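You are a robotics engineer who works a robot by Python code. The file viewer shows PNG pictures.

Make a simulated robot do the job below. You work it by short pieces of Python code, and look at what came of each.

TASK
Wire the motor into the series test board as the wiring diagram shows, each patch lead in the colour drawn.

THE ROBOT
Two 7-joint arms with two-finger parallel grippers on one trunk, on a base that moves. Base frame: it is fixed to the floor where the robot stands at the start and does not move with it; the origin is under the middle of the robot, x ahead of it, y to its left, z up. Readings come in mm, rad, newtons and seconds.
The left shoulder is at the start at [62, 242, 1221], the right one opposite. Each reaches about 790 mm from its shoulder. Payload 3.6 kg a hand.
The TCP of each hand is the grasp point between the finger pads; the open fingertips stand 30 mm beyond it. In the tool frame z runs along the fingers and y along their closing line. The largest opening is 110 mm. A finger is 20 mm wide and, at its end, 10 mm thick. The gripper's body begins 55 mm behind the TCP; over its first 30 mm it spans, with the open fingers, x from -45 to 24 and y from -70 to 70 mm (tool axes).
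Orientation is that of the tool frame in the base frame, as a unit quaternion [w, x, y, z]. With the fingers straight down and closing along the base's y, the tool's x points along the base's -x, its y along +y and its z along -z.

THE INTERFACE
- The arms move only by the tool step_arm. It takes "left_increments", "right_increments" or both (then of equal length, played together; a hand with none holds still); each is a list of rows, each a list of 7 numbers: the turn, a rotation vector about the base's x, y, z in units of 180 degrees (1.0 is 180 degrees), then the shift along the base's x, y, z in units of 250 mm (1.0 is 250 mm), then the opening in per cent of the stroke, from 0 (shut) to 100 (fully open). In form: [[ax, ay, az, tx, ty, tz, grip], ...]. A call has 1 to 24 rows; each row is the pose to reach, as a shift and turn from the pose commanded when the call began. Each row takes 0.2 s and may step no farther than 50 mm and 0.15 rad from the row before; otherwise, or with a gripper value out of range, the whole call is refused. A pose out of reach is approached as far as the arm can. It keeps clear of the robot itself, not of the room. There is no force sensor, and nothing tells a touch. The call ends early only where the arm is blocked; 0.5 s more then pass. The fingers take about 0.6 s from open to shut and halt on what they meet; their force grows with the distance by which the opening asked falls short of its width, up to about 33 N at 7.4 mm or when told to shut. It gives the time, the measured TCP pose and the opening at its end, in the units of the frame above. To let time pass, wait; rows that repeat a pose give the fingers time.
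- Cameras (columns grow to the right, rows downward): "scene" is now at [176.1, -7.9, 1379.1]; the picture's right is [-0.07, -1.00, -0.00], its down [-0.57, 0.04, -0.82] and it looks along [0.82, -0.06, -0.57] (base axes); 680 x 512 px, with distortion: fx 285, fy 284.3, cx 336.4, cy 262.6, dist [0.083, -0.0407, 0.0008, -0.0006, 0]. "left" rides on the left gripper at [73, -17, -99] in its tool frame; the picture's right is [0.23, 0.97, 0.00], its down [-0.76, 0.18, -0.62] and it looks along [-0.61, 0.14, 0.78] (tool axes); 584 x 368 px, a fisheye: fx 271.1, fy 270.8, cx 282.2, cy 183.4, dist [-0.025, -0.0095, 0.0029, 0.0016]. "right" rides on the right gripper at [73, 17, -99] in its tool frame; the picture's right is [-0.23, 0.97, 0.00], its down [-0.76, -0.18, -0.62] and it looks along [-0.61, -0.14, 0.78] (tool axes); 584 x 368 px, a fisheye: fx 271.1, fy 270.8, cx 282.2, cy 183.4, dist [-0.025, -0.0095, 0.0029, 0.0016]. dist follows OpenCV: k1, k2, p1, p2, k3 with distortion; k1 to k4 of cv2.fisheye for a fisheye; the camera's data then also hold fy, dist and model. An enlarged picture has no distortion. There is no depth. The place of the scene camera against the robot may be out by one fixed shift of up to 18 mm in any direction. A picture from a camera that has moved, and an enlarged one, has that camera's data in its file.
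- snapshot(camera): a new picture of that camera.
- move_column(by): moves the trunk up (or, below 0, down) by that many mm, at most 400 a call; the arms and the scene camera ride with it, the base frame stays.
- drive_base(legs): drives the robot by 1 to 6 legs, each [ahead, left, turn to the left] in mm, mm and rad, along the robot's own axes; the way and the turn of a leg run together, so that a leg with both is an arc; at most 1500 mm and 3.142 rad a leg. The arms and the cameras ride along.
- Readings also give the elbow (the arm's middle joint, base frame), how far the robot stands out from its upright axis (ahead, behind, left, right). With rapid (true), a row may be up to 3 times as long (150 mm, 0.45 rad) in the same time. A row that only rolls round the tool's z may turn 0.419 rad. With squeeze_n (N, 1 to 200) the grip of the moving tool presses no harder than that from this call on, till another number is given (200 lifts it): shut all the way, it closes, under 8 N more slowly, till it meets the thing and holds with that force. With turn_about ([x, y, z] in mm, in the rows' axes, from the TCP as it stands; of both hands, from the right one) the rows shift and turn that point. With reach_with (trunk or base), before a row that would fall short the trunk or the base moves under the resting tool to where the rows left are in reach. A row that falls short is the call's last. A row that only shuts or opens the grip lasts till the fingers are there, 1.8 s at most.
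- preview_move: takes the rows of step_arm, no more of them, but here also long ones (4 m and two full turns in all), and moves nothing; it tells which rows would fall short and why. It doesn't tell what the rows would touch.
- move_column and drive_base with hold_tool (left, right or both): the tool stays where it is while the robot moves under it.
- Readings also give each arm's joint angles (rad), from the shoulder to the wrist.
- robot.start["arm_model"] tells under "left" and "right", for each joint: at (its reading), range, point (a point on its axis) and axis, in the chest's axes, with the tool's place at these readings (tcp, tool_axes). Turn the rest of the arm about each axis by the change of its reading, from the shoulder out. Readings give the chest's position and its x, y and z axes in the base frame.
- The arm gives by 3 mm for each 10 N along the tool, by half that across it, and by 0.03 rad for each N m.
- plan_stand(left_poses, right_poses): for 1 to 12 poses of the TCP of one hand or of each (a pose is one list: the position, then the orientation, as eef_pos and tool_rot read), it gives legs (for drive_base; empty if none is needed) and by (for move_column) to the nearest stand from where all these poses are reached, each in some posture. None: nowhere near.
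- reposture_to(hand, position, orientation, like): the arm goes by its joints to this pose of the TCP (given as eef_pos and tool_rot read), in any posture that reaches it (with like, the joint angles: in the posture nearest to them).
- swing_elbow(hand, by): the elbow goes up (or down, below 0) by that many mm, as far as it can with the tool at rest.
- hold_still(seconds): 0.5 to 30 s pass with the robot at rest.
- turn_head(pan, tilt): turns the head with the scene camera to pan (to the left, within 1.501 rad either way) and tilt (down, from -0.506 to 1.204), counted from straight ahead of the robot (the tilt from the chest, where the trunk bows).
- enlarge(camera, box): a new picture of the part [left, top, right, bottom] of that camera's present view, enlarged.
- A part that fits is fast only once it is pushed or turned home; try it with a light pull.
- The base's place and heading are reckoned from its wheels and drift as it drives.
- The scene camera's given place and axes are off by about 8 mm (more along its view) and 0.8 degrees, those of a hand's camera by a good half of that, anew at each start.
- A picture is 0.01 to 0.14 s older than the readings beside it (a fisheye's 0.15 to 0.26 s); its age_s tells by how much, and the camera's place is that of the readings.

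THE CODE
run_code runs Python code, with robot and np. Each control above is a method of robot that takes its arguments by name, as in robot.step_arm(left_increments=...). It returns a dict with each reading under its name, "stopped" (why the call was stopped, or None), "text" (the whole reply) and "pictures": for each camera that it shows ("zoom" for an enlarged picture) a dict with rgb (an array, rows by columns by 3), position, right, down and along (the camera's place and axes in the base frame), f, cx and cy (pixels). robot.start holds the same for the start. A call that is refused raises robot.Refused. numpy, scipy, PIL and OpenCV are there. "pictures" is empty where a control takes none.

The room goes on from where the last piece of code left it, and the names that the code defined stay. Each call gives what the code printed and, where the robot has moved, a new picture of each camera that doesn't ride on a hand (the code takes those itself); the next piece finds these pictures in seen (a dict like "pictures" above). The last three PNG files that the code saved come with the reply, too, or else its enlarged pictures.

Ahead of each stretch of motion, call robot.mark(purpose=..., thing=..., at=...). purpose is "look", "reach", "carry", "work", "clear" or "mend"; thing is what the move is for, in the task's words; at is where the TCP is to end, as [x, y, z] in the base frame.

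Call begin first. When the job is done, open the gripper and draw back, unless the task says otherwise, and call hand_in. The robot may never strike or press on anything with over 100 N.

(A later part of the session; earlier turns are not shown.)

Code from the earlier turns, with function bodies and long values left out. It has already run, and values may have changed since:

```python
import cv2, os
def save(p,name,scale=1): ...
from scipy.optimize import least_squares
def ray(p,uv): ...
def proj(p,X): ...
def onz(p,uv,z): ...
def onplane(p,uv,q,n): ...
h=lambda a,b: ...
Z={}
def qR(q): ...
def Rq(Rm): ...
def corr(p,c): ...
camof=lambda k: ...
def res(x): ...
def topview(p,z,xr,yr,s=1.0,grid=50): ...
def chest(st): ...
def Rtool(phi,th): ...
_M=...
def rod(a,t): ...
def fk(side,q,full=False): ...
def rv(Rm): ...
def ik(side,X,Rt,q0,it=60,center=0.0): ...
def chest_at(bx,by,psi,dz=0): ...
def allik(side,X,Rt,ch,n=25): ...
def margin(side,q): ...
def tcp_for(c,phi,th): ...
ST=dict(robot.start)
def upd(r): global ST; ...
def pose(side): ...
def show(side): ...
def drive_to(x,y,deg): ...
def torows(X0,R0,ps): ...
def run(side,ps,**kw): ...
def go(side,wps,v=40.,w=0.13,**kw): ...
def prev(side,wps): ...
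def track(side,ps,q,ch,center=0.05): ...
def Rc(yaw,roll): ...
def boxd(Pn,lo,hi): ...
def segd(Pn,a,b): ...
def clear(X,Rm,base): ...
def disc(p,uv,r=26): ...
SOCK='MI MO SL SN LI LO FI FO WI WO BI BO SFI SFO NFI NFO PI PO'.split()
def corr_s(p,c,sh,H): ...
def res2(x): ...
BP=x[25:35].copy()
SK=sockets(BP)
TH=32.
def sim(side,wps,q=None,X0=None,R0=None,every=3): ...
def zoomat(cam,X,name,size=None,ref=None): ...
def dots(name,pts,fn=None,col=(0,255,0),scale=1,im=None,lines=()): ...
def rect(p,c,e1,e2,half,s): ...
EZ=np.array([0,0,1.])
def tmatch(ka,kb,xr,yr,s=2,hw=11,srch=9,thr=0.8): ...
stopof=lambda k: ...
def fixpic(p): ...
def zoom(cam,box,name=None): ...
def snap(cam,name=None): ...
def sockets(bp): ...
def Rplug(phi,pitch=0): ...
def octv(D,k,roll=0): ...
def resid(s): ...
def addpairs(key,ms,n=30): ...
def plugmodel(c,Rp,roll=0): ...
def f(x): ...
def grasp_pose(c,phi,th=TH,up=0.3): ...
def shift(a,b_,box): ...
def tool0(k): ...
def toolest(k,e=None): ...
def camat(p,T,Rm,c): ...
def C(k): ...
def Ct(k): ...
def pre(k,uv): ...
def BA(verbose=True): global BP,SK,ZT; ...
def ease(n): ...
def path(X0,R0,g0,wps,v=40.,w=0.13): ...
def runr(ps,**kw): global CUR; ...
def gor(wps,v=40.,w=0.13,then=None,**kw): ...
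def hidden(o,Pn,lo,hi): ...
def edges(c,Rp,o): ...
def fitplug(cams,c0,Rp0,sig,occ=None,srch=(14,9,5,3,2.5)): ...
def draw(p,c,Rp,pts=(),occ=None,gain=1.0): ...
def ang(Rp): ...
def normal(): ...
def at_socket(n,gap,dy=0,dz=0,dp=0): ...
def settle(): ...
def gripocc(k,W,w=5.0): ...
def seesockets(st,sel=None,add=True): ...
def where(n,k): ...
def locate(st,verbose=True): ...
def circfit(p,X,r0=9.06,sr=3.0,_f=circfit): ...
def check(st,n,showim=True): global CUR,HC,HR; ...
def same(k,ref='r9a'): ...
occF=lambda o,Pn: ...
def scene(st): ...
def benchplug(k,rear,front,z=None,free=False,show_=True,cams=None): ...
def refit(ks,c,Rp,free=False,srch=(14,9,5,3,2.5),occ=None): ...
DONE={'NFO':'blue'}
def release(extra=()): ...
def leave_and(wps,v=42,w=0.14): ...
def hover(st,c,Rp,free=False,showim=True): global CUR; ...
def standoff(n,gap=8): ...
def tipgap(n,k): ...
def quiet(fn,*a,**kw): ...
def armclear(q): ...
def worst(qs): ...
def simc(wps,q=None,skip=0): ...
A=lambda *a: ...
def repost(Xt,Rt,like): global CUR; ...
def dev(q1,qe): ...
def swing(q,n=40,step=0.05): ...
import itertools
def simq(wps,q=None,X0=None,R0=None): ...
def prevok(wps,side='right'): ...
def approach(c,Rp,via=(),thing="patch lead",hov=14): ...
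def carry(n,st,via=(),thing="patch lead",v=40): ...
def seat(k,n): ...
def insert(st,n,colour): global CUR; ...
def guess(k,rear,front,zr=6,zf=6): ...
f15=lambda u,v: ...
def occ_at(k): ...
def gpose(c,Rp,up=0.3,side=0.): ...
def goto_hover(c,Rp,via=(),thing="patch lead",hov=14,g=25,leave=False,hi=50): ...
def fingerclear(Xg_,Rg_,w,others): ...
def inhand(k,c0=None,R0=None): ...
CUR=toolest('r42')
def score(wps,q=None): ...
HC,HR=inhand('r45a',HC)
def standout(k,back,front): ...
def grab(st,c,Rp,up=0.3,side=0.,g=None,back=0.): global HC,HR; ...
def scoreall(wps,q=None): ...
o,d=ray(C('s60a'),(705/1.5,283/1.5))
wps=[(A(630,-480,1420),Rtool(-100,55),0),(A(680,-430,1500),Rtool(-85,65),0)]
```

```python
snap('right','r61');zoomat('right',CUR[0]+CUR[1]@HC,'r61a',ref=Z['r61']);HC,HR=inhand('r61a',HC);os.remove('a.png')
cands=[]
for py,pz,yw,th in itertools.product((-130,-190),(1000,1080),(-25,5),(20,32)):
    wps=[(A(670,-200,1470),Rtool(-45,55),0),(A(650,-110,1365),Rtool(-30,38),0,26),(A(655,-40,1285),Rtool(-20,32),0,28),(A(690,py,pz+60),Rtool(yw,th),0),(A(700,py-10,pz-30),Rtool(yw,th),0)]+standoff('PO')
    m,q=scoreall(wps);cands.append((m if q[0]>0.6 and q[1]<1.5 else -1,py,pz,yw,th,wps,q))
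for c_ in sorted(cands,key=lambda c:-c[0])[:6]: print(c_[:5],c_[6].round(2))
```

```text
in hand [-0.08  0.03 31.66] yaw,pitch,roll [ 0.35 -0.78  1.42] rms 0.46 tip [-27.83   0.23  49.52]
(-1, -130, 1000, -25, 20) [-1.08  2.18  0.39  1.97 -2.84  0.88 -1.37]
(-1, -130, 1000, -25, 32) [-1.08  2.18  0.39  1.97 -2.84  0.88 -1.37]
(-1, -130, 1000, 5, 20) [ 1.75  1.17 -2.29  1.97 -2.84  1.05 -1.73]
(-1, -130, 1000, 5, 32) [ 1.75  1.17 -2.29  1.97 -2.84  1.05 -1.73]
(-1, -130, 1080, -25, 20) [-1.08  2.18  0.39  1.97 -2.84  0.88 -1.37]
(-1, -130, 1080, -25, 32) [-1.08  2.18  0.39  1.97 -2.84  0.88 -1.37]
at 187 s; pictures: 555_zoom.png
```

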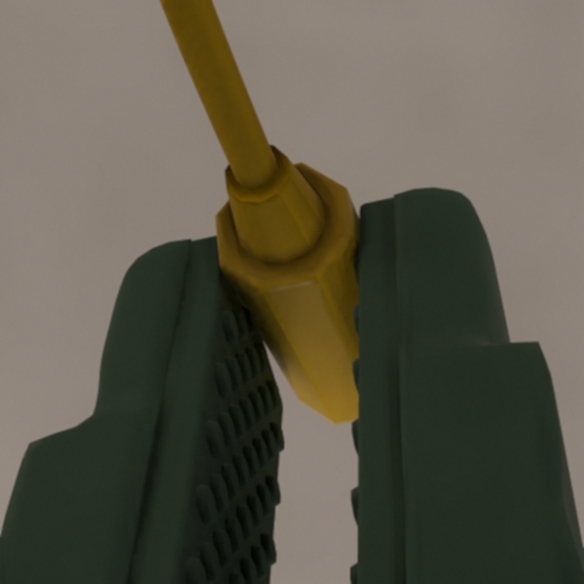

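```python
ch=chest(ST)
c_=[c for c in cands if c[1:5]==(-190,1080,5,20)][0];sim('right',c_[5],every=2)
for n in('PO','PI','NFI','WO','WI','FO'):
    for gap in(53,8,-24):
        Xi,Ri=at_socket(n,gap);q,ok=ik('right',ch[1].T@(Xi-ch[0]),ch[1].T@Ri,[1.9,1.1,-2.3,2,-2.7,1.1,-1.7],it=60,center=0.3);print(n,gap,ok,q.round(2),'%.2f'%margin('right',q))
```

```text
[ 678. -365. 1492.] [0.36, 2.54, -0.06, 1.46, -2.51, 2.18, -2.59] True [ 373. -274. 1474.]
[ 674. -286. 1481.] [0.4, 2.5, 0.13, 1.64, -2.47, 2.26, -2.63] True [ 365. -282. 1470.]
[ 670. -207. 1471.] [0.36, 2.46, 0.36, 1.74, -2.38, 2.29, -2.62] True [ 376. -284. 1466.]
[ 663. -169. 1434.] [0.33, 2.39, 0.45, 1.84, -2.3, 2.32, -2.57] True [ 390. -293. 1456.]
[ 656. -136. 1395.] [0.27, 2.32, 0.55, 1.93, -2.21, 2.32, -2.5] True [ 411. -299. 1444.]
[ 651. -102. 1355.] [0.16, 2.25, 0.66, 2.02, -2.13, 2.28, -2.39] True [ 437. -301. 1430.]
[ 653.  -65. 1313.] [-0.01, 2.22, 0.78, 2.1, -2.08, 2.18, -2.26] True [ 468. -293. 1419.]
[ 659.  -59. 1267.] [-0.1, 2.11, 0.8, 2.18, -2.08, 2.08, -2.24] True [ 488. -305. 1389.]
[ 673. -115. 1212.] [0.09, 1.8, 0.54, 2.25, -2.23, 2.1, -2.56] True [ 479. -358. 1304.]
[ 686. -172. 1157.] [-1.03, 1.46, 1.61, 2.21, -2.4, 2.17, -3.0] True [ 455. -384. 1218.]
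[ 696. -196. 1086.] [-1.01, 1.34, 1.36, 2.19, -2.36, 1.89, -3.0] True [ 427. -395. 1195.]
[ 703. -173. 1016.] [-0.89, 1.35, 0.98, 2.23, -2.46, 1.62, -2.76] True [ 433. -391. 1182.]
[ 708. -123.  954.] [-0.8, 1.56, 0.56, 2.25, -2.64, 1.3, -2.26] True [ 483. -370. 1207.]
[714. -72. 892.] [-1.15, 1.93, 0.6, 2.15, -2.86, 1.1, -1.68] False [ 562. -304. 1233.]
[746. -65. 879.] [-1.15, 2.06, 0.53, 2.03, -2.86, 0.98, -1.52] False [ 585. -271. 1242.]
[759. -64. 876.] [-1.09, 2.18, 0.39, 1.97, -2.85, 0.88, -1.37] True [ 599. -245. 1261.]
PO 53 False [ 1.97  1.15 -2.57  2.11 -2.86  1.06 -1.6 ] 0.00
PO 8 True [ 1.55  1.22 -2.03  1.97 -2.86  1.11 -1.85] 0.00
PO -24 True [ 1.56  1.17 -2.02  1.85 -2.76  1.04 -1.91] 0.10
PI 53 False [ 1.95  0.95 -2.57  2.1  -2.86  1.11 -1.44] 0.00
PI 8 True [ 1.65  1.07 -2.16  1.96 -2.86  1.17 -1.73] 0.00
PI -24 True [ 1.63  1.04 -2.11  1.84 -2.77  1.1  -1.8 ] 0.10
NFI 53 True [ 1.78  0.65 -2.35  2.   -2.84  1.32 -1.38] 0.03
NFI 8 True [ 1.74  0.68 -2.26  1.84 -2.75  1.23 -1.52] 0.11
NFI -24 True [ 1.7   0.68 -2.2   1.72 -2.68  1.17 -1.62] 0.18
WO 53 True [ 1.66  1.62 -1.79  2.3  -2.66  1.36 -2.29] 0.20
WO 8 True [ 1.75  1.52 -1.85  2.13 -2.58  1.3  -2.34] 0.28
WO -24 True [ 1.78  1.45 -1.88  2.   -2.52  1.25 -2.37] 0.35
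WI 53 True [ 1.78  1.47 -1.91  2.32 -2.73  1.45 -2.18] 0.14
WI 8 True [ 1.82  1.39 -1.94  2.14 -2.63  1.37 -2.22] 0.23
WI -24 True [ 1.83  1.33 -1.95  2.01 -2.56  1.3  -2.25] 0.30
FO 53 True [ 1.96  1.2  -2.12  2.3  -2.74  1.51 -1.95] 0.13
FO 8 True [ 1.92  1.16 -2.07  2.13 -2.65  1.42 -2.02] 0.22
FO -24 True [ 1.9   1.12 -2.04  2.   -2.58  1.35 -2.08] 0.28
at 187 s; pictures: none, as the robot has not moved
```

```python
def chest_moved(dx,dy,dh=0,dz=0):
    c0,R0_=chest(ST);B=np.r_[ST['robot x, y, heading'][:2],0];Rz=rod([0,0,1],np.radians(dh));return Rz@(c0-B)+B+[dx,dy,dz],Rz@R0_
tests={n+str(g):at_socket(n,g) for n,g in[('PO',45),('PO',8),('PI',8),('WO',45),('MO',-24)]}
for n,(c,yw) in dict(r4=((880,-190,806),20),y=((720,-400,806),-10),k=((600,-230,806),160),red=((485,85,806),-88)).items(): tests[n]=grasp_pose(A(*c),yw)
for mv in[(0,0,0,0),(-40,0,0,0),(-60,0,0,0),(-60,20,0,0),(-40,-30,0,0),(0,0,-10,0),(0,30,-10,0),(0,0,0,-50)]:
    c_=chest_moved(*mv);o={}
    for n,(Xi,Ri) in tests.items():
        yw=np.degrees(np.arctan2(-Ri[0,1],Ri[1,1]));yw=yw-360 if yw>100 else yw
        q,ok=ik('right',c_[1].T@(Xi-c_[0]),c_[1].T@Ri,[1.7,1.0,-2.1,1.7,-2.5,1.3,-1.8-np.radians(yw)*.7],it=60,center=0.1);o[n]=(round(float(margin('right',q)),2),round(float(q[3]),1)) if ok else None
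    print(mv,o)
```

```text
(0, 0, 0, 0) {'PO45': None, 'PO8': (0.01, 2.0), 'PI8': (0.0, 2.0), 'WO45': (0.21, 2.3), 'MO-24': (0.47, 1.2), 'r4': (0.05, 1.3), 'y': (0.34, 1.6), 'k': (0.61, 1.5), 'red': (0.51, 1.9)}
(-40, 0, 0, 0) {'PO45': (0.02, 2.0), 'PO8': (0.13, 1.8), 'PI8': (0.12, 1.8), 'WO45': (0.3, 2.1), 'MO-24': (0.44, 1.0), 'r4': None, 'y': (0.51, 1.5), 'k': (0.62, 1.3), 'red': (0.51, 1.8)}
(-60, 0, 0, 0) {'PO45': (0.08, 1.9), 'PO8': (0.2, 1.7), 'PI8': (0.18, 1.7), 'WO45': (0.34, 2.0), 'MO-24': (0.41, 0.8), 'r4': None, 'y': (0.54, 1.4), 'k': (0.63, 1.2), 'red': (0.5, 1.7)}
(-60, 20, 0, 0) {'PO45': (0.09, 1.9), 'PO8': (0.21, 1.7), 'PI8': (0.18, 1.7), 'WO45': (0.37, 2.0), 'MO-24': (0.5, 1.0), 'r4': None, 'y': (0.52, 1.3), 'k': (0.62, 1.2), 'red': (0.49, 1.8)}
(-40, -30, 0, 0) {'PO45': (0.02, 2.0), 'PO8': (0.13, 1.8), 'PI8': (0.13, 1.8), 'WO45': (0.27, 2.1), 'MO-24': (0.31, 0.7), 'r4': None, 'y': (0.37, 1.6), 'k': (0.64, 1.4), 'red': (0.53, 1.7)}
(0, 0, -10, 0) {'PO45': (0.0, 2.0), 'PO8': (0.12, 1.8), 'PI8': (0.12, 1.8), 'WO45': (0.28, 2.1), 'MO-24': (0.17, 0.8), 'r4': None, 'y': (0.43, 1.6), 'k': (0.64, 1.4), 'red': (0.46, 1.7)}
(0, 30, -10, 0) {'PO45': (0.01, 2.0), 'PO8': (0.12, 1.8), 'PI8': (0.11, 1.8), 'WO45': (0.31, 2.1), 'MO-24': (0.29, 1.0), 'r4': None, 'y': (0.56, 1.5), 'k': (0.62, 1.3), 'red': (0.48, 1.8)}
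(0, 0, 0, -50) {'PO45': (0.0, 2.2), 'PO8': (0.1, 2.1), 'PI8': (0.09, 2.1), 'WO45': (0.22, 2.3), 'MO-24': (0.49, 1.2), 'r4': (0.04, 1.4), 'y': (0.55, 1.7), 'k': (0.61, 1.6), 'red': (0.55, 2.0)}
at 187 s; pictures: none, as the robot has not moved
```

```python
bx,by,bh=ST['robot x, y, heading'];B0=np.array([bx,by,bh])
robot.mark(purpose="carry",thing="yellow patch lead",at=(CUR[0]+[-60,20,0]).round().tolist())
drive_to(bx-60,by+20,np.degrees(bh));B1=np.array(ST['robot x, y, heading'])
Rz=rod([0,0,1],B1[2]-B0[2]);CUR=(Rz@(CUR[0]-np.r_[B0[:2],0])+np.r_[B1[:2],0],Rz@CUR[1]);show('right');print(CUR[0])
scene(62)
def reg(st):
    global BP,SK
    obs_=[]
    for i,n in enumerate(['MO','SN','LO','FO','WI','PI']):
        k='s%dq%d'%(st,i);zoomat('scene',SK[n],k,ref=Z['s%d'%st])
        for m in SOCK:
            u=proj(C(k),SK[m])
            if m not in DONE and 60<u[0]<620 and 50<u[1]<460:
                r=circfit(C(k),SK[m],sr=4.5)
                if r is not None and r[2]>0.8: obs_.append((k,m,proj(C(k),SK[m]+r[0][0]*np.cross(EZ,normal())+r[0][1]*EZ)))
    def f(x):
        W=sockets(np.r_[BP[:3]+x,BP[3:]]);return np.concatenate([proj(C(k),W[m])-uv for k,m,uv in obs_])
    r=least_squares(f,np.zeros(3),x_scale=[1,1,.003]);print(len(obs_),'board shift',r.x[:2],np.degrees(r.x[2]),'rms px %.2f'%np.sqrt(np.mean(r.fun**2)))
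    BP=np.r_[BP[:3]+r.x,BP[3:]];SK=sockets(BP)
reg(62);save(Z['s62'],'a.png')
```

```text
base [101.9, 112.4, 0.447]
right t 188.6 tcp [ 620.3 -407.5 1501.6] yaw -85.0 tilt 64.9 roll 0.1 w 10.7 q [0.25, 2.57, -0.23, 1.24, -2.44, 2.05, -2.52] elbow [332.5, -237.6, 1479.5] chest [141.6, 130.8, 1219.7]
[ 618.  -411.7 1500. ]
19 board shift [-0.52  0.56] 0.027316238483310037 rms px 0.16
at 191 s; pictures: scene, a.png
```

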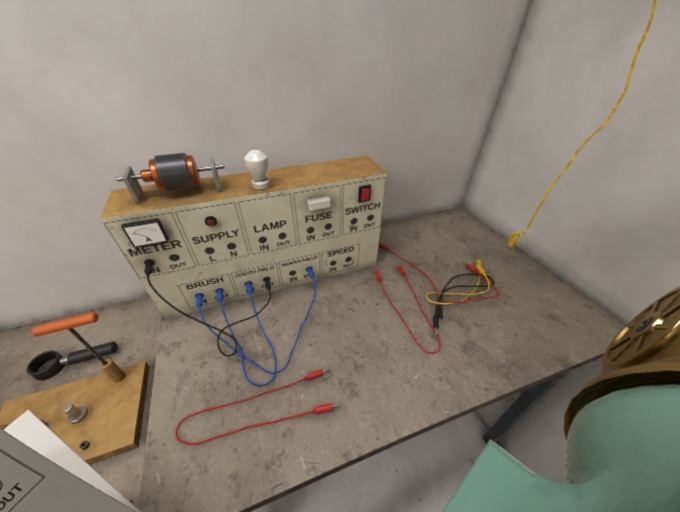

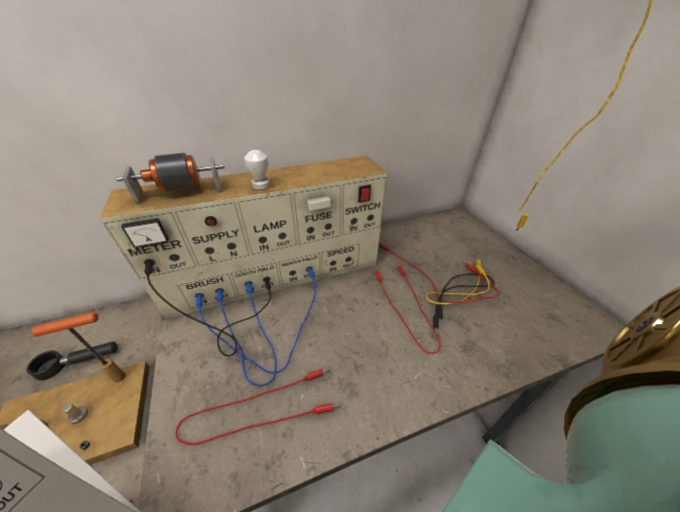

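```python
import time
ch=chest(ST);t0=time.time();cands=[];r_=np.random.default_rng(1)
head=[(A(625,-200,1470),Rtool(-45,55),0),(A(625,-120,1350),Rtool(-30,38),0,26),(A(630,-50,1270),Rtool(-20,32),0,28)]
qh,okh=simq(head);print(okh,qh[-1].round(2),min(margin('right',a) for a in qh))
while time.time()-t0<35:
    p1=(A(r_.uniform(600,690),r_.uniform(-200,-80),r_.uniform(1020,1180)),Rtool(r_.uniform(-50,20),r_.uniform(10,45)),0)
    p2=(A(r_.uniform(620,700),r_.uniform(-200,-70),r_.uniform(920,1020)),Rtool(r_.uniform(-30,20),r_.uniform(15,40)),0)
    w=[p1,p2]+standoff('PO');qs_,ok=simq(w,qh[-1]);q=qs_[-1]
    if ok and q[0]>0.6 and q[1]<1.5: cands.append((min(margin('right',a) for a in qs_),len(qs_),w,q))
cands.sort(key=lambda c:-(min(c[0],0.12)-0.002*c[1]));print(len(cands))
for c_ in cands[:5]: print('%.2f'%c_[0],c_[1],c_[2][0][0].round(),c_[2][1][0].round(),c_[3].round(2),end=' ');prevok(head+c_[2])
```

```text
True [-0.08  2.14  0.7   2.09 -2.09  2.01 -2.24] 0.020911987980508417
130
0.04 17 [ 606. -155. 1158.] [ 669. -167.  976.] [ 0.97  1.2  -1.26  1.74 -2.74  1.13 -2.28] every row is in reach
0.04 19 [ 631. -190. 1178.] [ 638. -180.  931.] [ 1.04  1.2  -1.35  1.74 -2.73  1.11 -2.25] every row is in reach
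0.03 18 [ 683. -140. 1175.] [ 628. -196.  972.] [ 0.92  1.19 -1.19  1.74 -2.75  1.14 -2.31] every row is in reach
0.04 20 [ 666. -193. 1106.] [ 679. -199.  983.] [ 1.01  1.2  -1.31  1.74 -2.73  1.11 -2.26] every row is in reach
0.03 18 [ 648. -199. 1150.] [ 633. -148.  965.] [ 0.96  1.2  -1.24  1.74 -2.74  1.13 -2.29] every row is in reach
at 194 s; pictures: scene
```

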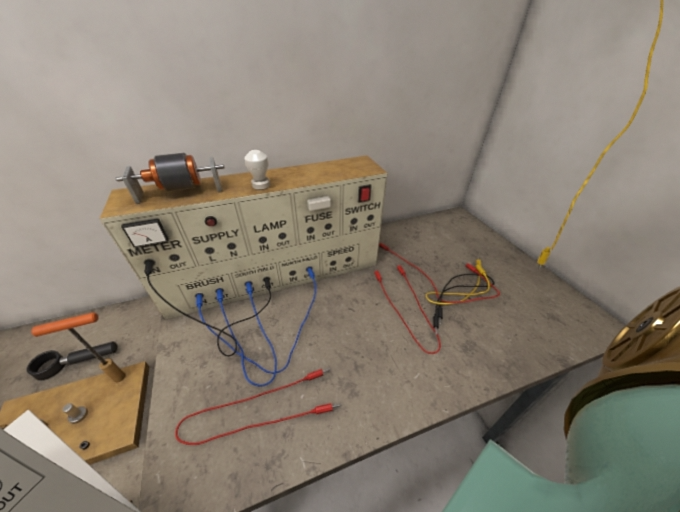

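```python
import inspect
wps=head+cands[0][2]
def ytilt(R):
    return np.round(R[:,2],2)
for w in wps: print(np.round(w[0],0), ytilt(w[1]), w[2:])
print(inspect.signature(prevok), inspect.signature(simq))
print(prevok(wps))
```

```text
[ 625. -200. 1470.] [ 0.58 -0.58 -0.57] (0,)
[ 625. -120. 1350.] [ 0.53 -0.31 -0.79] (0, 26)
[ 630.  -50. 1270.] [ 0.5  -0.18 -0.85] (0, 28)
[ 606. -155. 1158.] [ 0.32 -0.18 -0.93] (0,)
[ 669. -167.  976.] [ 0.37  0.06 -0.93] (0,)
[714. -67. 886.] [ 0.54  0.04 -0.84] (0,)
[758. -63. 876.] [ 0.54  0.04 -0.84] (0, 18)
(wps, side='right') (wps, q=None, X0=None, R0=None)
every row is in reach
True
at 196 s; pictures: scene
```

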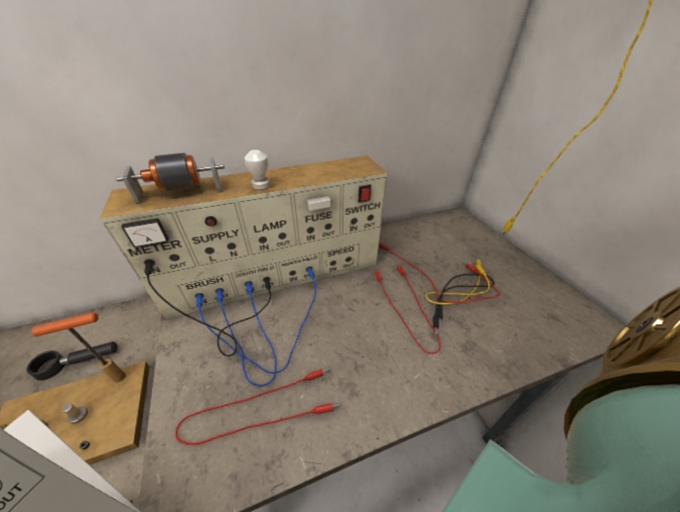

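```python
robot.mark(purpose='carry',thing='yellow patch lead',at=[float(v) for v in wps[-1][0]])
r=gor(wps,v=38,w=0.14)
settle()
print(check(63,'PO'))
```

```text
right t 204.8 tcp [760.7 -59.4 875.9] yaw 4.5 tilt 32.4 roll -0.0 w 10.7 q [0.78, 1.14, -0.99, 1.72, -2.79, 1.21, -2.4] elbow [476.0, -282.0, 1110.9] chest [140.6, 129.8, 1222.1]
   reading - aim [ 2.25  4.03 -0.3 ] [-0.03  0.36  0.  ]
in hand [-0.43  0.03 31.75] yaw,pitch,roll [0.35 0.44 0.7 ] rms 0.46 tip [-28.55   0.23  49.02]
   NFI [-0.48 -0.61] r 9.09 seen 0.96
   NFO [-0.38 -0.6 ] r 9.10 seen 0.72
   PI [-0.25 -0.52] r 9.12 seen 0.97
  located by 3 sockets [-0.33  0.16  0.63] [ 0.04 -0.    0.01] rms 0.24
tip from PO : gap 5.69 left 4.14 up 1.52 | yaw err 0.02 pitch 0.86
  tool - aim [1.78 4.31 1.03] [-0.06  0.36  0.02]
[('r63_NFI', 'NFI', array([207.05, 336.17]), np.float64(0.6533081285444233)), ('r63_NFO', 'NFO', array([235.75, 321.61]), np.float64(1.1502958579881657)), ('r63_PI', 'PI', array([269.71, 303.78]), np.float64(0.6347755102040816))]
at 205 s; pictures: scene, a.png
```

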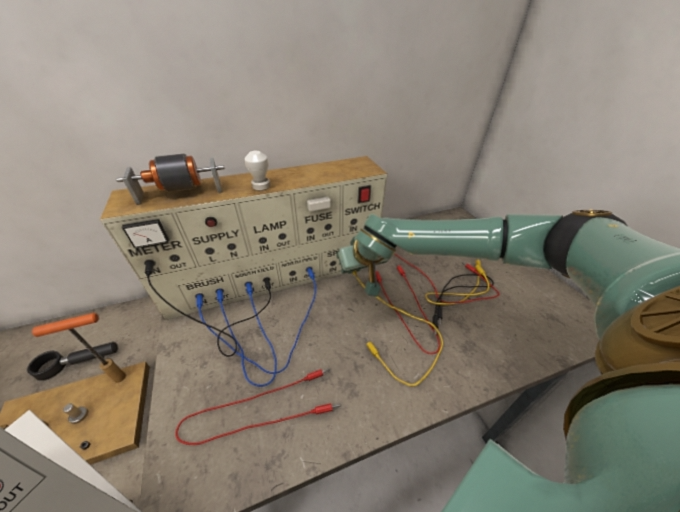

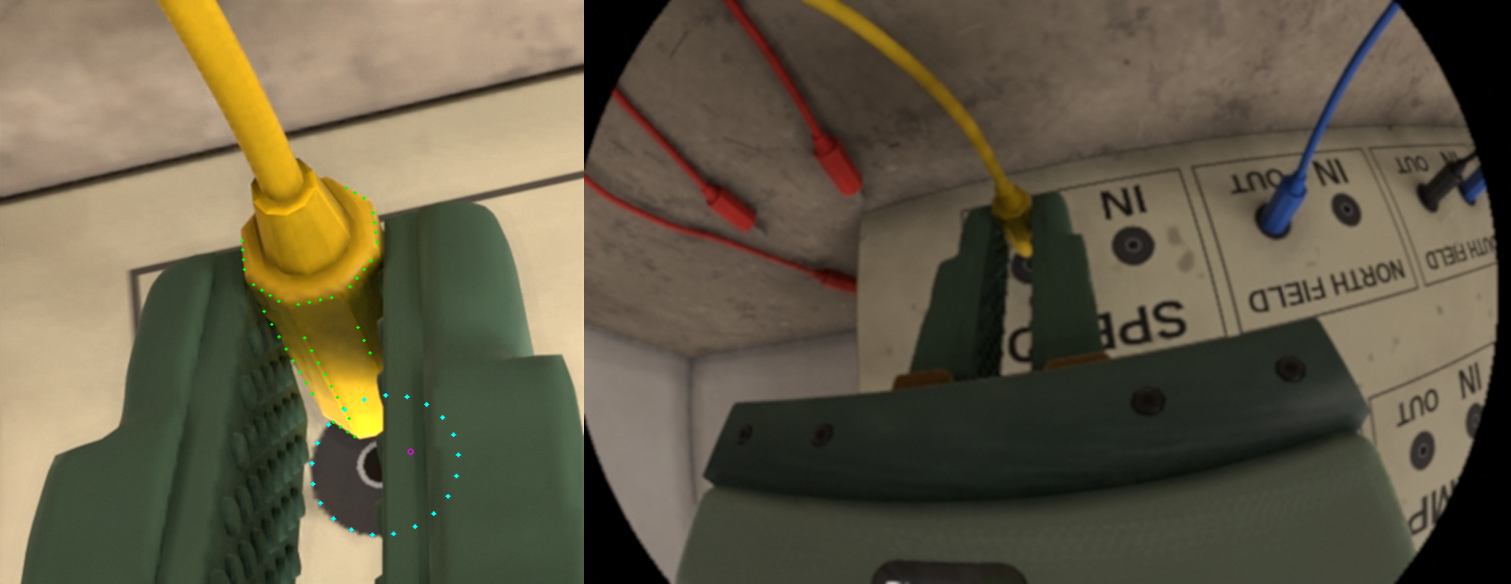

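```python
print(insert(63,'PO','yellow'))
```

```text
tip from PO : gap -6.02 left 0.22 up 0.25 | yaw err 0.12 pitch 0.12
tip from PO : gap -18.40 left 0.10 up 0.23 | yaw err -0.00 pitch -0.31
  pressed by 5.4, seat 6.10
tip from PO : gap -18.77 left 0.21 up 0.13 | yaw err 0.13 pitch 0.14
  tool - aim [ 1.04  0.09 -0.35] [ 0.19 -0.28  0.16]
  seat 6.05
HOME t 209.7 None
True
at 210 s; pictures: scene, a.png
```

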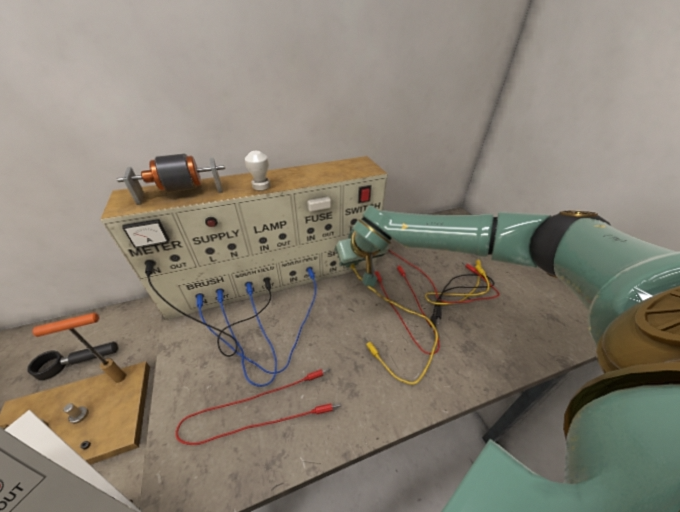

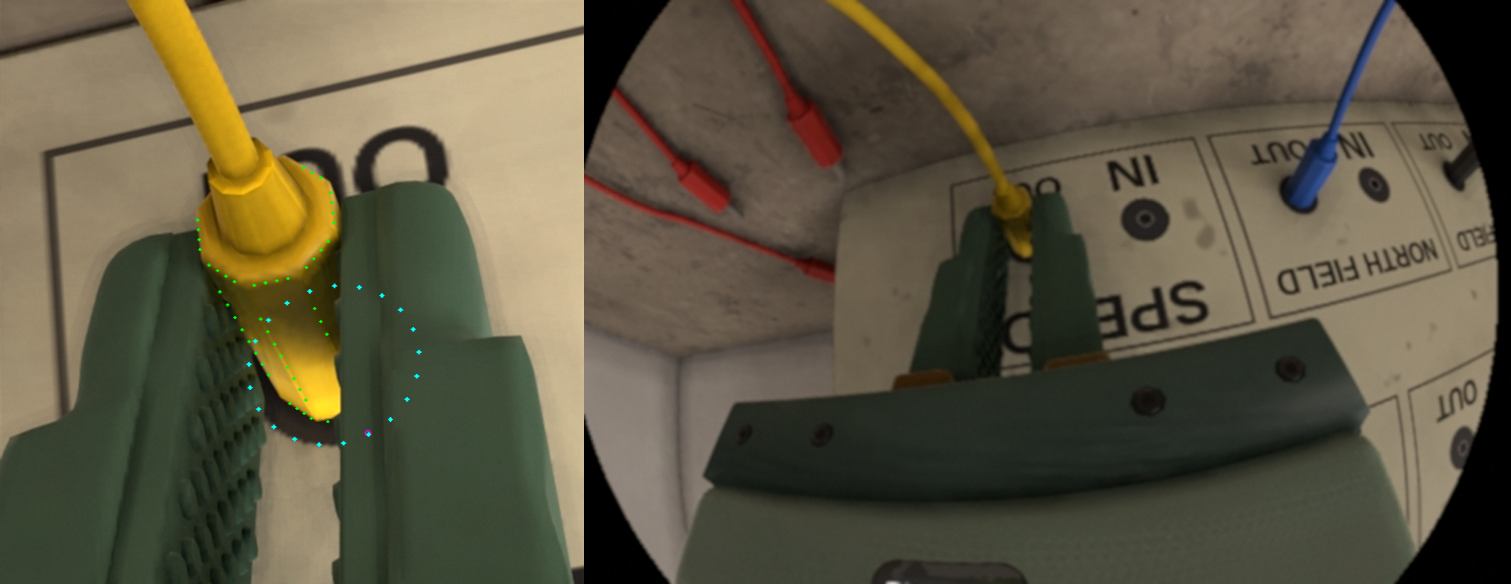

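```python
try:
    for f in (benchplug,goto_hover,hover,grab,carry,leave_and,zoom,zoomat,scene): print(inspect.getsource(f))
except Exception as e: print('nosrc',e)
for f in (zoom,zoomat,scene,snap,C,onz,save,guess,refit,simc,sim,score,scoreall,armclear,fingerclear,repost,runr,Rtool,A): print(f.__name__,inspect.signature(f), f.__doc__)
print(DONE)
scene(67)
z=zoom('scene',[345,325,415,378],'s67z')
save(z,'a.png') if False else None
```

```text
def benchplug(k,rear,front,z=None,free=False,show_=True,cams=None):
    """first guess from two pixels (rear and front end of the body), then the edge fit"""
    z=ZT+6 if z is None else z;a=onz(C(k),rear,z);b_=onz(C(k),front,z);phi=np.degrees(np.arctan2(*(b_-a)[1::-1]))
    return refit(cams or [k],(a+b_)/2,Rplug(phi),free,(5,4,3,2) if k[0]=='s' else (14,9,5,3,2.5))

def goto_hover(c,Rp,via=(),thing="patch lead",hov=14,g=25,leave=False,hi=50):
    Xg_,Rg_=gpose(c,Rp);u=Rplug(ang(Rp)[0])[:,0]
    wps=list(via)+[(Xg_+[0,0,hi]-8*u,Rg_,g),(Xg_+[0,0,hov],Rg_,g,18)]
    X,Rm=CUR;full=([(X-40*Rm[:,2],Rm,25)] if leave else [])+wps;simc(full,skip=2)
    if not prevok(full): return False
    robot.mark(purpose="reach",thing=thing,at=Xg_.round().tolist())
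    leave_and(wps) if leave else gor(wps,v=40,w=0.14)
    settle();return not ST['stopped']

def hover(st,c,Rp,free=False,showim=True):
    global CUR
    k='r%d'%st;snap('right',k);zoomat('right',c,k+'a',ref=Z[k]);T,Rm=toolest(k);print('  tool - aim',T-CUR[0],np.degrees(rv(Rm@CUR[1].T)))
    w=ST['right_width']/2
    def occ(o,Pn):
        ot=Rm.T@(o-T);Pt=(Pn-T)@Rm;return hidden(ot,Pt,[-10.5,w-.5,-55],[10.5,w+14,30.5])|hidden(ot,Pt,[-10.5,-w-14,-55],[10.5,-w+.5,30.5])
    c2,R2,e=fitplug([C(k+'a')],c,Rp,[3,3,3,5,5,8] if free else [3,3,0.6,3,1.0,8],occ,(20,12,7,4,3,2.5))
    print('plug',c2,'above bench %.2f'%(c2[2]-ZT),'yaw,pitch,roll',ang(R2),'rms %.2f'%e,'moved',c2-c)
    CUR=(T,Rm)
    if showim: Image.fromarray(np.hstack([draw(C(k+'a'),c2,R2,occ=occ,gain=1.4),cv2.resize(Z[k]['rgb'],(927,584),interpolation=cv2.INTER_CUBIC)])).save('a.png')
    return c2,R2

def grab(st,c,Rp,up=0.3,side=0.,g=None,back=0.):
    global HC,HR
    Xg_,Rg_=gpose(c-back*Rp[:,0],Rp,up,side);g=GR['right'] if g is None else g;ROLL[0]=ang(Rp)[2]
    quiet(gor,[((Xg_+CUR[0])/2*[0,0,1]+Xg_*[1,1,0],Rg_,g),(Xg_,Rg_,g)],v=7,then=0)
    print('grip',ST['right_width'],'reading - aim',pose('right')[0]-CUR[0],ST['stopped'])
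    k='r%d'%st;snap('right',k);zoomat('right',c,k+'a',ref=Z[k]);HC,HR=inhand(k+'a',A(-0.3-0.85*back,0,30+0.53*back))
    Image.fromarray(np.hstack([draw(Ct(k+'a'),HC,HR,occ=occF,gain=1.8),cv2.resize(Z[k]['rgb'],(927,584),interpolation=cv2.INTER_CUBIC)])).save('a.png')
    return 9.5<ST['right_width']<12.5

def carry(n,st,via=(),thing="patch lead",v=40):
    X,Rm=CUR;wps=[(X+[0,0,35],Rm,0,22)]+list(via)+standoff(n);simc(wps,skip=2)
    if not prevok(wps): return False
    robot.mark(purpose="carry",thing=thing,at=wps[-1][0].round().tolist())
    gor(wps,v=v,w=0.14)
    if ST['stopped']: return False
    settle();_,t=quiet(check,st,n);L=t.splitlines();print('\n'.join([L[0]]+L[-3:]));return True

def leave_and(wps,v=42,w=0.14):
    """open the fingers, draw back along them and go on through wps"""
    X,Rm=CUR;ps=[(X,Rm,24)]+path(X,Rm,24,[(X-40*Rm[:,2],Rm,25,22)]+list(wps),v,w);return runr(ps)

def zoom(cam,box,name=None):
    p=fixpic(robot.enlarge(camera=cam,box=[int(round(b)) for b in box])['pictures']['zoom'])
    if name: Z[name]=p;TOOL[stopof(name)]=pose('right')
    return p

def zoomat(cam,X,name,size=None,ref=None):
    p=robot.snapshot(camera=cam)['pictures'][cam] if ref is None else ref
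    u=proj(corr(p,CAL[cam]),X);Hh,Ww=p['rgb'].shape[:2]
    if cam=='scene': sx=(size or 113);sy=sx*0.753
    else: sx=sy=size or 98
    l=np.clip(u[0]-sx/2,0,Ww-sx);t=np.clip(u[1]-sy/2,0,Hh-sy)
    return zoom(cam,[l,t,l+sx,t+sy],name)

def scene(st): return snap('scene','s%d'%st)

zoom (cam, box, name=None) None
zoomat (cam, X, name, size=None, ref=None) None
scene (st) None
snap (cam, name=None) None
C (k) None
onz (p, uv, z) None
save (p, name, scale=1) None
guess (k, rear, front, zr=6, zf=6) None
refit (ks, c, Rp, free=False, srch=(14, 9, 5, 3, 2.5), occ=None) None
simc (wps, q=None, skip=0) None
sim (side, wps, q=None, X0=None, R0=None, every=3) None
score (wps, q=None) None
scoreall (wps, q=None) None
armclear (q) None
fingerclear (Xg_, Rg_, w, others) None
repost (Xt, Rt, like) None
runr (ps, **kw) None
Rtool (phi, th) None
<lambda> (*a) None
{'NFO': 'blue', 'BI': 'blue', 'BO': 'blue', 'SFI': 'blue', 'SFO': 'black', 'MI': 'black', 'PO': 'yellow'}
at 210 s; pictures: 603_zoom.png
```

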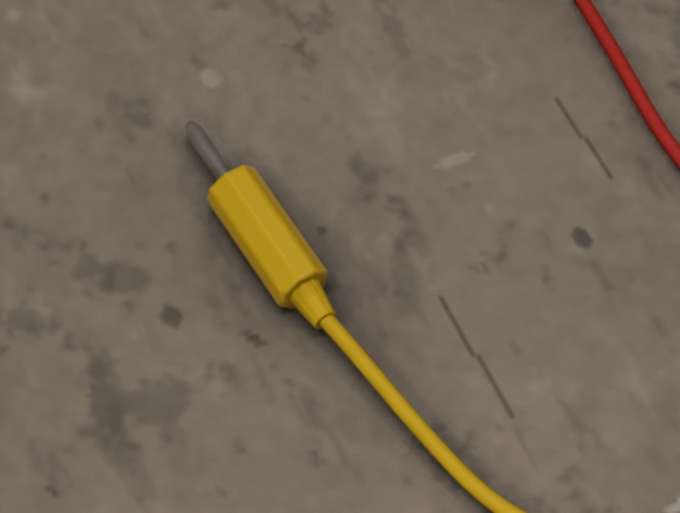

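```python
c,Rp=benchplug('s67z',(302,285),(232,180))
print(c,ang(Rp))
```

```text
plug [569.6  -37.62 805.55] above bench 6.00 yaw,pitch,roll [12.45  0.01  0.83] rms 0.40
[569.6  -37.62 805.55] [12.45  0.01  0.83]
at 210 s; pictures: none, as the robot has not moved
```

```python
ok=goto_hover(c,Rp,via=[(A(680,-58,915),Rtool(8,TH),25)],thing='yellow patch lead, second plug',leave=True)
print(ok)
if ok: c,Rp=hover(68,c,Rp)
```

```text
rows 11 ok False margin 0.00 end [0.93, 1.42, -1.5, 2.26, -2.86, 1.11, -2.05] {'board': 83, 'bench': 28, 'rwall': 251, 'bwall': 247, 'card': 340, 'T': 416}
right hand would fall short: row 3, 4 (row 3: joint 3, 5 at its end (1 is at the shoulder); short by 106.0 mm and 0.07 rad; another posture of the arm reaches the last pose; with reach_with the robot looks for a place from which the rows are in reach)
False
at 210 s; pictures: scene
```

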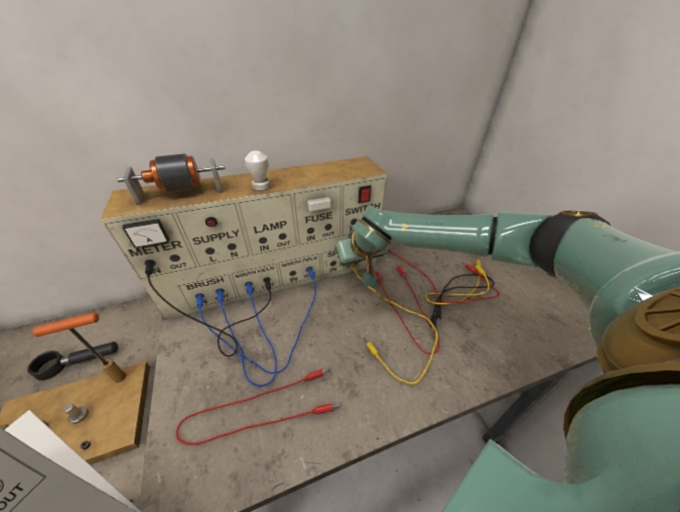

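```python
print([j['range'] for j in robot.start['arm_model']['right']['joints']] if 'joints' in robot.start['arm_model']['right'] else robot.start['arm_model']['right'].keys())
Xg_,Rg_=gpose(c,Rp)
sim('right',[(CUR[0]-40*CUR[1][:,2],CUR[1],25),(A(680,-58,915),Rtool(8,TH),25),(Xg_+[0,0,50],Rg_,25),(Xg_,Rg_,25)],every=1)
print(ST['right_joint angles'])
```

```text
dict_keys(['at', 'range', 'point', 'axis', 'slides', 'tcp', 'tool_axes'])
[773. -63. 895.] [0.87, 1.15, -1.04, 1.69, -2.71, 1.22, -2.46] True [ 483. -279. 1122.]
[746. -62. 912.] [0.89, 1.23, -1.08, 1.84, -2.73, 1.26, -2.39] True [ 475. -295. 1139.]
[709. -60. 914.] [0.86, 1.31, -1.12, 1.99, -2.78, 1.27, -2.3] True [ 464. -310. 1151.]
[673. -57. 913.] [0.84, 1.37, -1.16, 2.13, -2.85, 1.28, -2.21] True [ 454. -321. 1161.]
[638. -52. 904.] [2.24, 1.26, -2.57, 2.22, -2.86, 1.05, -1.73] False [ 486. -297. 1258.]
[603. -48. 894.] [2.03, 1.32, -2.57, 2.29, -2.86, 1.12, -1.82] False [ 479. -307. 1229.]
[568. -43. 885.] [2.01, 1.34, -2.57, 2.35, -2.86, 1.14, -1.85] False [ 473. -312. 1225.]
[554. -41. 859.] [1.33, 1.42, -1.89, 2.3, -2.86, 1.13, -2.0] False [ 453. -326. 1186.]
[554. -41. 837.] [0.86, 1.43, -1.47, 2.24, -2.86, 1.05, -2.03] False [ 440. -333. 1170.]
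[554. -41. 831.] [0.38, 1.39, -0.95, 2.22, -2.86, 1.13, -2.14] False [ 427. -336. 1147.]
[0.822, 1.096, -0.988, 1.602, -2.724, 1.183, -2.494]
at 210 s; pictures: none, as the robot has not moved
```

```python
print(_M['right'][5].round(2).tolist())
ch=chest(ST);q0=np.array(ST['right_joint angles'])
def bestq(X,Rm,ch,n=60,seed=0,branch=1):
    rng=np.random.default_rng(seed);out=[]
    for i in range(n):
        qi=q0+rng.normal(0,0.5,7)*[1,.5,1,.3,.3,.3,1];qi=np.clip(qi,_M['right'][5][:,0]+.05,_M['right'][5][:,1]-.05)
        q,ok=ik('right',ch[1].T@(X-ch[0]),ch[1].T@Rm,qi,it=60,center=0.05)
        if ok and q[5]*branch>0 and q[4]<0: out.append((margin('right',q),q))
    out.sort(key=lambda a:-a[0]);return out[0] if out else (-1,np.zeros(7))
for yw in (12,5,-2,-10,-20):
    X_,R_=gpose(c,Rplug(yw));m,q=bestq(X_,R_,ch,20);print(yw,round(m,2),q.round(2))
for d in ((-60,0,0),(-120,0,0),(0,60,0),(0,-60,0),(0,-120,0),(0,0,-80),(0,0,-160),(0,0,80)):
    m,q=bestq(Xg_,Rg_,(ch[0]+d,ch[1]),20);print(d,round(m,2),q.round(2))
```

```text
[[-1.15, 2.97], [-0.4, 2.57], [-2.57, 2.57], [0.03, 2.51], [-2.86, 2.86], [-2.86, 2.86], [-3.0, 3.0]]
12 -1 [0. 0. 0. 0. 0. 0. 0.]
5 -1 [0. 0. 0. 0. 0. 0. 0.]
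-2 -1 [0. 0. 0. 0. 0. 0. 0.]
-10 -1 [0. 0. 0. 0. 0. 0. 0.]
-20 -1 [0. 0. 0. 0. 0. 0. 0.]
(-60, 0, 0) -1 [0. 0. 0. 0. 0. 0. 0.]
(-120, 0, 0) -1 [0. 0. 0. 0. 0. 0. 0.]
(0, 60, 0) -1 [0. 0. 0. 0. 0. 0. 0.]
(0, -60, 0) -1 [0. 0. 0. 0. 0. 0. 0.]
(0, -120, 0) -1 [0. 0. 0. 0. 0. 0. 0.]
(0, 0, -80) -1 [0. 0. 0. 0. 0. 0. 0.]
(0, 0, -160) -1 [0. 0. 0. 0. 0. 0. 0.]
(0, 0, 80) -1 [0. 0. 0. 0. 0. 0. 0.]
at 210 s; pictures: none, as the robot has not moved
```

```python
rg=_M['right'][5]
def allq(X,Rm,ch,n=80,seed=0):
    rng=np.random.default_rng(seed);out={}
    for i in range(n):
        qi=rg[:,0]+(rg[:,1]-rg[:,0])*rng.uniform(.1,.9,7);qi[3]=2.0
        q,ok=ik('right',ch[1].T@(X-ch[0]),ch[1].T@Rm,qi,it=70,center=0.05)
        if ok:
            key=(int(np.sign(q[5])),int(np.sign(q[4])),int(np.sign(q[2])),int(np.sign(q[6])));m=margin('right',q)
            if key not in out or m>out[key][0]: out[key]=(m,q,ch[0]+ch[1]@fk('right',q,True)[2][3])
    return out
for nm,(X_,R_) in dict(plug=(Xg_,Rg_),NFI=at_socket('NFI',0),PI=at_socket('PI',0),LO=at_socket('LO',0),WO=at_socket('WO',0),MO=at_socket('MO',0)).items():
    print(nm)
    for k,(m,q,e) in sorted(allq(X_,R_,ch).items()): print('  ',k,round(m,2),q.round(2).tolist(),e.round())
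```

```text
plug
   (-1, 1, -1, 1) 0.21 [-0.33, 0.68, -0.1, 2.3, 0.6, -1.5, 1.21] [ 275. -289.  988.]
   (-1, 1, 1, 1) 0.21 [-0.25, -0.07, 0.3, 2.3, 0.57, -1.63, 0.43] [ 179. -106.  920.]
   (1, 1, -1, -1) 0.0 [-0.34, 0.59, -0.05, 2.3, 2.86, 1.52, -2.92] [ 257. -273.  974.]
   (1, 1, 1, 1) 0.15 [-0.22, -0.16, 0.36, 2.3, 2.71, 1.64, 2.48] [176. -76. 920.]
NFI
   (-1, 1, -1, 1) 0.92 [0.69, 0.57, -0.62, 1.59, 0.85, -1.7, 1.42] [ 479. -146. 1004.]
   (-1, 1, 1, 1) 0.43 [0.52, 0.03, 0.04, 1.59, 0.39, -1.77, 0.84] [402. -25. 945.]
   (1, -1, -1, -1) 0.32 [1.72, 0.69, -2.24, 1.59, -2.54, 1.02, -1.7] [ 571. -134. 1211.]
   (1, 1, -1, -1) 0.04 [0.61, 0.45, -0.44, 1.59, 2.82, 1.75, -2.92] [ 459. -123.  980.]
   (1, 1, 1, 1) 0.26 [0.54, -0.13, 0.21, 1.59, 2.32, 1.72, 2.74] [386.  18. 950.]
PI
   (-1, -1, 1, -1) 0.13 [1.83, -0.27, 2.4, 1.68, -0.62, -0.71, -1.45] [ 511.  110. 1243.]
   (-1, 1, -1, 1) 0.83 [0.45, 0.71, -0.32, 1.68, 0.9, -1.6, 1.17] [ 443. -211. 1001.]
   (-1, 1, 1, 1) 0.81 [0.4, 0.41, 0.01, 1.68, 0.75, -1.74, 0.91] [ 413. -146.  954.]
   (1, -1, -1, -1) 0.28 [1.7, 1.01, -2.2, 1.68, -2.58, 0.92, -1.87] [ 539. -227. 1206.]
   (1, -1, 1, -1) 0.04 [-1.11, 2.42, 0.33, 1.68, -2.54, 0.6, -1.32] [ 562. -156. 1276.]
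   (1, 1, 1, 1) 0.38 [0.5, -0.03, 0.43, 1.68, 2.46, 1.76, 2.49] [391. -23. 940.]
LO
   (-1, 1, -1, 1) 0.77 [0.96, 0.66, -0.72, 1.74, 1.24, -2.05, 1.67] [ 525. -149. 1064.]
   (-1, 1, 1, 1) 0.39 [0.71, -0.01, 0.05, 1.74, 0.61, -2.26, 1.04] [442.   8. 979.]
   (1, -1, -1, -1) 0.36 [1.99, 0.75, -2.2, 1.74, -2.36, 1.21, -1.93] [ 562. -154. 1277.]
   (1, -1, 1, -1) 0.09 [-1.02, 2.48, 0.74, 1.74, -2.24, 1.05, -1.81] [ 559. -134. 1309.]
   (1, 1, -1, -1) 0.0 [0.88, 0.58, -0.58, 1.74, 2.86, 2.13, -2.99] [ 515. -133. 1042.]
   (1, 1, 1, 1) 0.4 [0.71, -0.0, 0.04, 1.74, 2.12, 2.27, 2.55] [443.   6. 979.]
WO
   (-1, -1, 1, -1) 0.27 [2.14, -0.06, 2.3, 1.81, -0.97, -0.83, -1.41] [ 525.   44. 1341.]
   (-1, 1, -1, 1) 0.7 [0.45, 1.13, -0.2, 1.81, 1.35, -1.65, 1.17] [ 449. -300. 1099.]
   (-1, 1, 1, -1) 0.18 [1.11, -0.22, 1.12, 1.81, 0.06, -1.99, -0.23] [ 485.   74. 1062.]
   (-1, 1, 1, 1) 0.7 [0.48, 0.58, 0.27, 1.81, 1.17, -2.16, 0.95] [ 445. -188.  990.]
   (1, -1, -1, -1) 0.49 [1.85, 1.4, -1.95, 1.81, -2.37, 1.15, -2.49] [ 466. -318. 1223.]
   (1, -1, 1, -1) 0.57 [-0.59, 1.99, 0.24, 1.81, -2.15, 0.79, -2.2] [ 482. -288. 1304.]
   (1, 1, 1, 1) 0.52 [0.71, 0.12, 0.63, 1.81, 2.2, 2.3, 1.95] [459. -47. 978.]
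MO
   (-1, 1, -1, 1) 0.56 [1.56, 0.16, -1.57, 1.09, 1.42, -1.63, 1.87] [ 551.   37. 1182.]
   (1, -1, -1, -1) 0.52 [1.76, 0.12, -1.95, 1.09, -2.3, 1.39, -2.05] [ 550.   47. 1233.]
   (1, 1, -1, -1) 0.18 [1.16, -0.03, -0.73, 1.09, 2.66, 1.98, -2.83] [ 503.   66. 1082.]
at 210 s; pictures: none, as the robot has not moved
```

```python
rem=dict(y2=(735,-390,0),k2=(605,-220,175),Ra=(775,-165,5),Rf1=(530,85,-85),Rf2=(480,90,-95),Rb=(730,-350,20))
for nm,(x,y,yw) in rem.items():
    X_,R_=gpose(A(x,y,805.5),Rplug(yw));print(nm)
    for k,(m,q,e) in sorted(allq(X_,R_,ch,40).items()): print('  ',k,round(m,2),q.round(2).tolist(),e.round())
print('base shifts')
for d in ((-200,0,0),(-150,150,0),(0,200,0),(0,-200,0),(-150,-150,0)):
    o=allq(Xg_,Rg_,(ch[0]+d,ch[1]),40);print(d,{k:round(v[0],2) for k,v in o.items()})
```

```text
y2
   (-1, -1, -1, -1) 0.18 [-0.97, 1.77, -0.1, 1.23, -2.46, -0.16, -1.55] [ 455. -327. 1223.]
   (-1, -1, 1, -1) 0.6 [1.19, 0.46, 1.97, 1.23, -0.19, -1.46, -1.15] [ 541. -126. 1083.]
   (-1, 1, -1, -1) 0.64 [1.15, 1.56, -1.93, 1.23, 2.18, -0.22, -0.15] [ 417. -351. 1196.]
   (-1, 1, -1, 1) 0.0 [2.97, 2.28, -2.57, 1.23, 1.3, -1.12, 0.08] [ 341. -316. 1030.]
   (-1, 1, 1, -1) 0.96 [0.21, 0.56, 0.97, 1.23, 0.97, -1.51, -0.15] [ 378. -229.  971.]
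   (-1, 1, 1, 1) 0.97 [-0.18, 0.87, 0.56, 1.23, 1.31, -1.11, 0.08] [ 341. -318. 1033.]
   (1, -1, -1, 1) 0.13 [1.41, 1.56, -2.19, 1.23, -1.06, 0.22, 2.87] [ 417. -351. 1197.]
   (1, -1, 1, 1) 0.38 [-0.18, 0.87, 0.57, 1.23, -2.44, 1.11, 2.62] [ 341. -317. 1032.]
   (1, 1, -1, 1) 0.17 [-0.98, 1.79, -0.12, 1.23, 0.73, 0.18, 1.4] [ 459. -324. 1225.]
   (1, 1, 1, 1) 0.66 [1.08, 0.42, 1.86, 1.23, 2.2, 1.54, 1.23] [ 528. -123. 1059.]
k2
   (-1, -1, 1, 1) 0.1 [1.48, 0.23, 2.13, 1.16, -1.51, -1.68, 2.9] [ 564.  -40. 1143.]
   (-1, 1, -1, -1) 0.62 [0.52, 1.11, -0.6, 1.16, 2.24, -2.23, -1.95] [ 454. -289. 1088.]
   (1, -1, -1, -1) 0.87 [0.94, 1.22, -1.32, 1.16, -1.99, 1.9, -0.23] [ 477. -292. 1136.]
   (1, 1, -1, -1) 0.0 [0.37, 0.85, -0.03, 1.16, 2.82, 2.86, -1.01] [ 435. -255. 1026.]
   (1, 1, 1, -1) 0.55 [1.29, 0.14, 1.84, 1.16, 0.8, 1.97, -1.46] [ 545.  -25. 1095.]
Ra
   (-1, -1, -1, -1) 0.0 [-1.15, 2.47, -0.18, 1.56, -0.43, -0.39, -2.83] [ 564. -154. 1265.]
   (-1, -1, 1, -1) 0.26 [1.64, 0.06, 2.3, 1.56, -0.49, -0.99, -1.57] [ 559.   17. 1185.]
   (-1, 1, -1, 1) 0.95 [0.32, 1.21, -0.59, 1.57, 1.01, -0.91, 1.04] [ 431. -316. 1102.]
   (-1, 1, 1, -1) 0.35 [0.64, -0.05, 1.05, 1.56, 0.37, -1.62, -0.24] [420. -15. 957.]
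   (-1, 1, 1, 1) 0.8 [0.23, 0.4, 0.44, 1.56, 0.79, -1.52, 0.38] [ 374. -173.  943.]
   (1, -1, -1, -1) 0.34 [1.21, 1.33, -1.75, 1.57, -2.52, 0.65, -2.16] [ 471. -308. 1169.]
   (1, 1, 1, 1) 0.32 [0.64, -0.05, 1.05, 1.56, 2.54, 1.62, 1.93] [420. -15. 957.]
Rf1
   (-1, 1, -1, -1) 0.4 [1.14, 0.47, -1.6, 1.68, 2.04, -2.47, -2.12] [ 537.  -78. 1068.]
   (-1, 1, -1, 1) 0.0 [0.26, -0.4, -0.07, 1.68, 0.15, -2.67, 2.88] [271.  62. 941.]
   (1, -1, -1, -1) 0.43 [1.45, 0.4, -2.02, 1.68, -2.43, 1.98, -0.48] [ 563.  -45. 1138.]
   (1, 1, -1, -1) 0.03 [0.97, 0.46, -1.37, 1.68, 2.78, 2.83, -1.3] [ 513.  -85. 1032.]
Rf2
   (-1, 1, -1, -1) 0.42 [1.13, 0.45, -1.63, 1.75, 2.14, -2.45, -1.85] [ 534.  -71. 1064.]
   (1, -1, -1, -1) 0.41 [1.36, 0.41, -1.92, 1.75, -2.46, 2.08, -0.29] [ 556.  -48. 1115.]
Rb
   (-1, -1, -1, -1) 0.16 [-0.99, 1.78, -0.08, 1.22, -2.51, -0.38, -1.69] [ 457. -326. 1222.]
   (-1, -1, 1, -1) 0.45 [1.34, 0.53, 2.11, 1.22, -0.36, -1.56, -1.51] [ 553. -138. 1118.]
   (-1, 1, -1, -1) 0.46 [-0.54, 1.46, -0.06, 1.22, 2.4, -0.45, -0.69] [ 398. -359. 1174.]
   (-1, 1, 1, -1) 1.1 [-0.05, 0.75, 0.69, 1.22, 1.42, -1.37, -0.32] [ 349. -290. 1005.]
   (1, -1, -1, 1) 0.94 [0.86, 1.56, -1.62, 1.22, -0.53, 0.36, 1.98] [ 417. -351. 1195.]
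   (1, -1, 1, 1) 0.7 [-0.22, 0.93, 0.5, 1.22, -2.16, 1.12, 2.24] [ 343. -327. 1046.]
   (1, 1, 1, 1) 0.73 [1.05, 0.42, 1.82, 1.22, 2.13, 1.79, 0.86] [ 523. -124. 1051.]
base shifts
(-200, 0, 0) {(-1, -1, 1, -1): np.float64(0.2), (1, -1, -1, -1): np.float64(0.2), (-1, 1, 1, -1): np.float64(0.21), (-1, 1, -1, 1): np.float64(0.88), (1, 1, 1, 1): np.float64(0.27), (-1, 1, 1, 1): np.float64(0.87)}
(-150, 150, 0) {(-1, 1, -1, 1): np.float64(0.78), (-1, -1, 1, -1): np.float64(0.23), (1, -1, 1, 1): np.float64(0.04), (1, 1, 1, 1): np.float64(0.3), (1, -1, -1, -1): np.float64(0.33), (-1, -1, -1, -1): np.float64(0.07), (-1, 1, 1, -1): np.float64(0.5), (-1, 1, 1, 1): np.float64(0.78), (1, -1, 1, -1): np.float64(0.06), (1, 1, -1, -1): np.float64(0.15)}
(0, 200, 0) {(1, 1, -1, -1): np.float64(0.25), (-1, -1, 1, -1): np.float64(0.21), (1, -1, 1, 1): np.float64(0.15), (1, 1, 1, 1): np.float64(0.36), (1, -1, 1, -1): np.float64(0.1), (1, -1, -1, -1): np.float64(0.01), (-1, -1, -1, -1): np.float64(0.1), (-1, 1, 1, 1): np.float64(0.42), (-1, 1, -1, 1): np.float64(0.23), (1, -1, -1, 1): np.float64(0.0), (-1, -1, 1, 1): np.float64(0.23), (-1, 1, 1, -1): np.float64(0.42), (1, 1, 1, -1): np.float64(0.18), (-1, -1, -1, 1): np.float64(0.42)}
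(0, -200, 0) {(1, 1, -1, -1): np.float64(0.32), (-1, 1, -1, 1): np.float64(0.49), (1, 1, -1, 1): np.float64(0.08)}
(-150, -150, 0) {(1, -1, -1, -1): np.float64(0.07), (-1, 1, 1, 1): np.float64(0.38), (-1, 1, -1, 1): np.float64(0.83), (1, 1, 1, 1): np.float64(0.23), (1, 1, -1, -1): np.float64(0.02)}
at 210 s; pictures: none, as the robot has not moved
```

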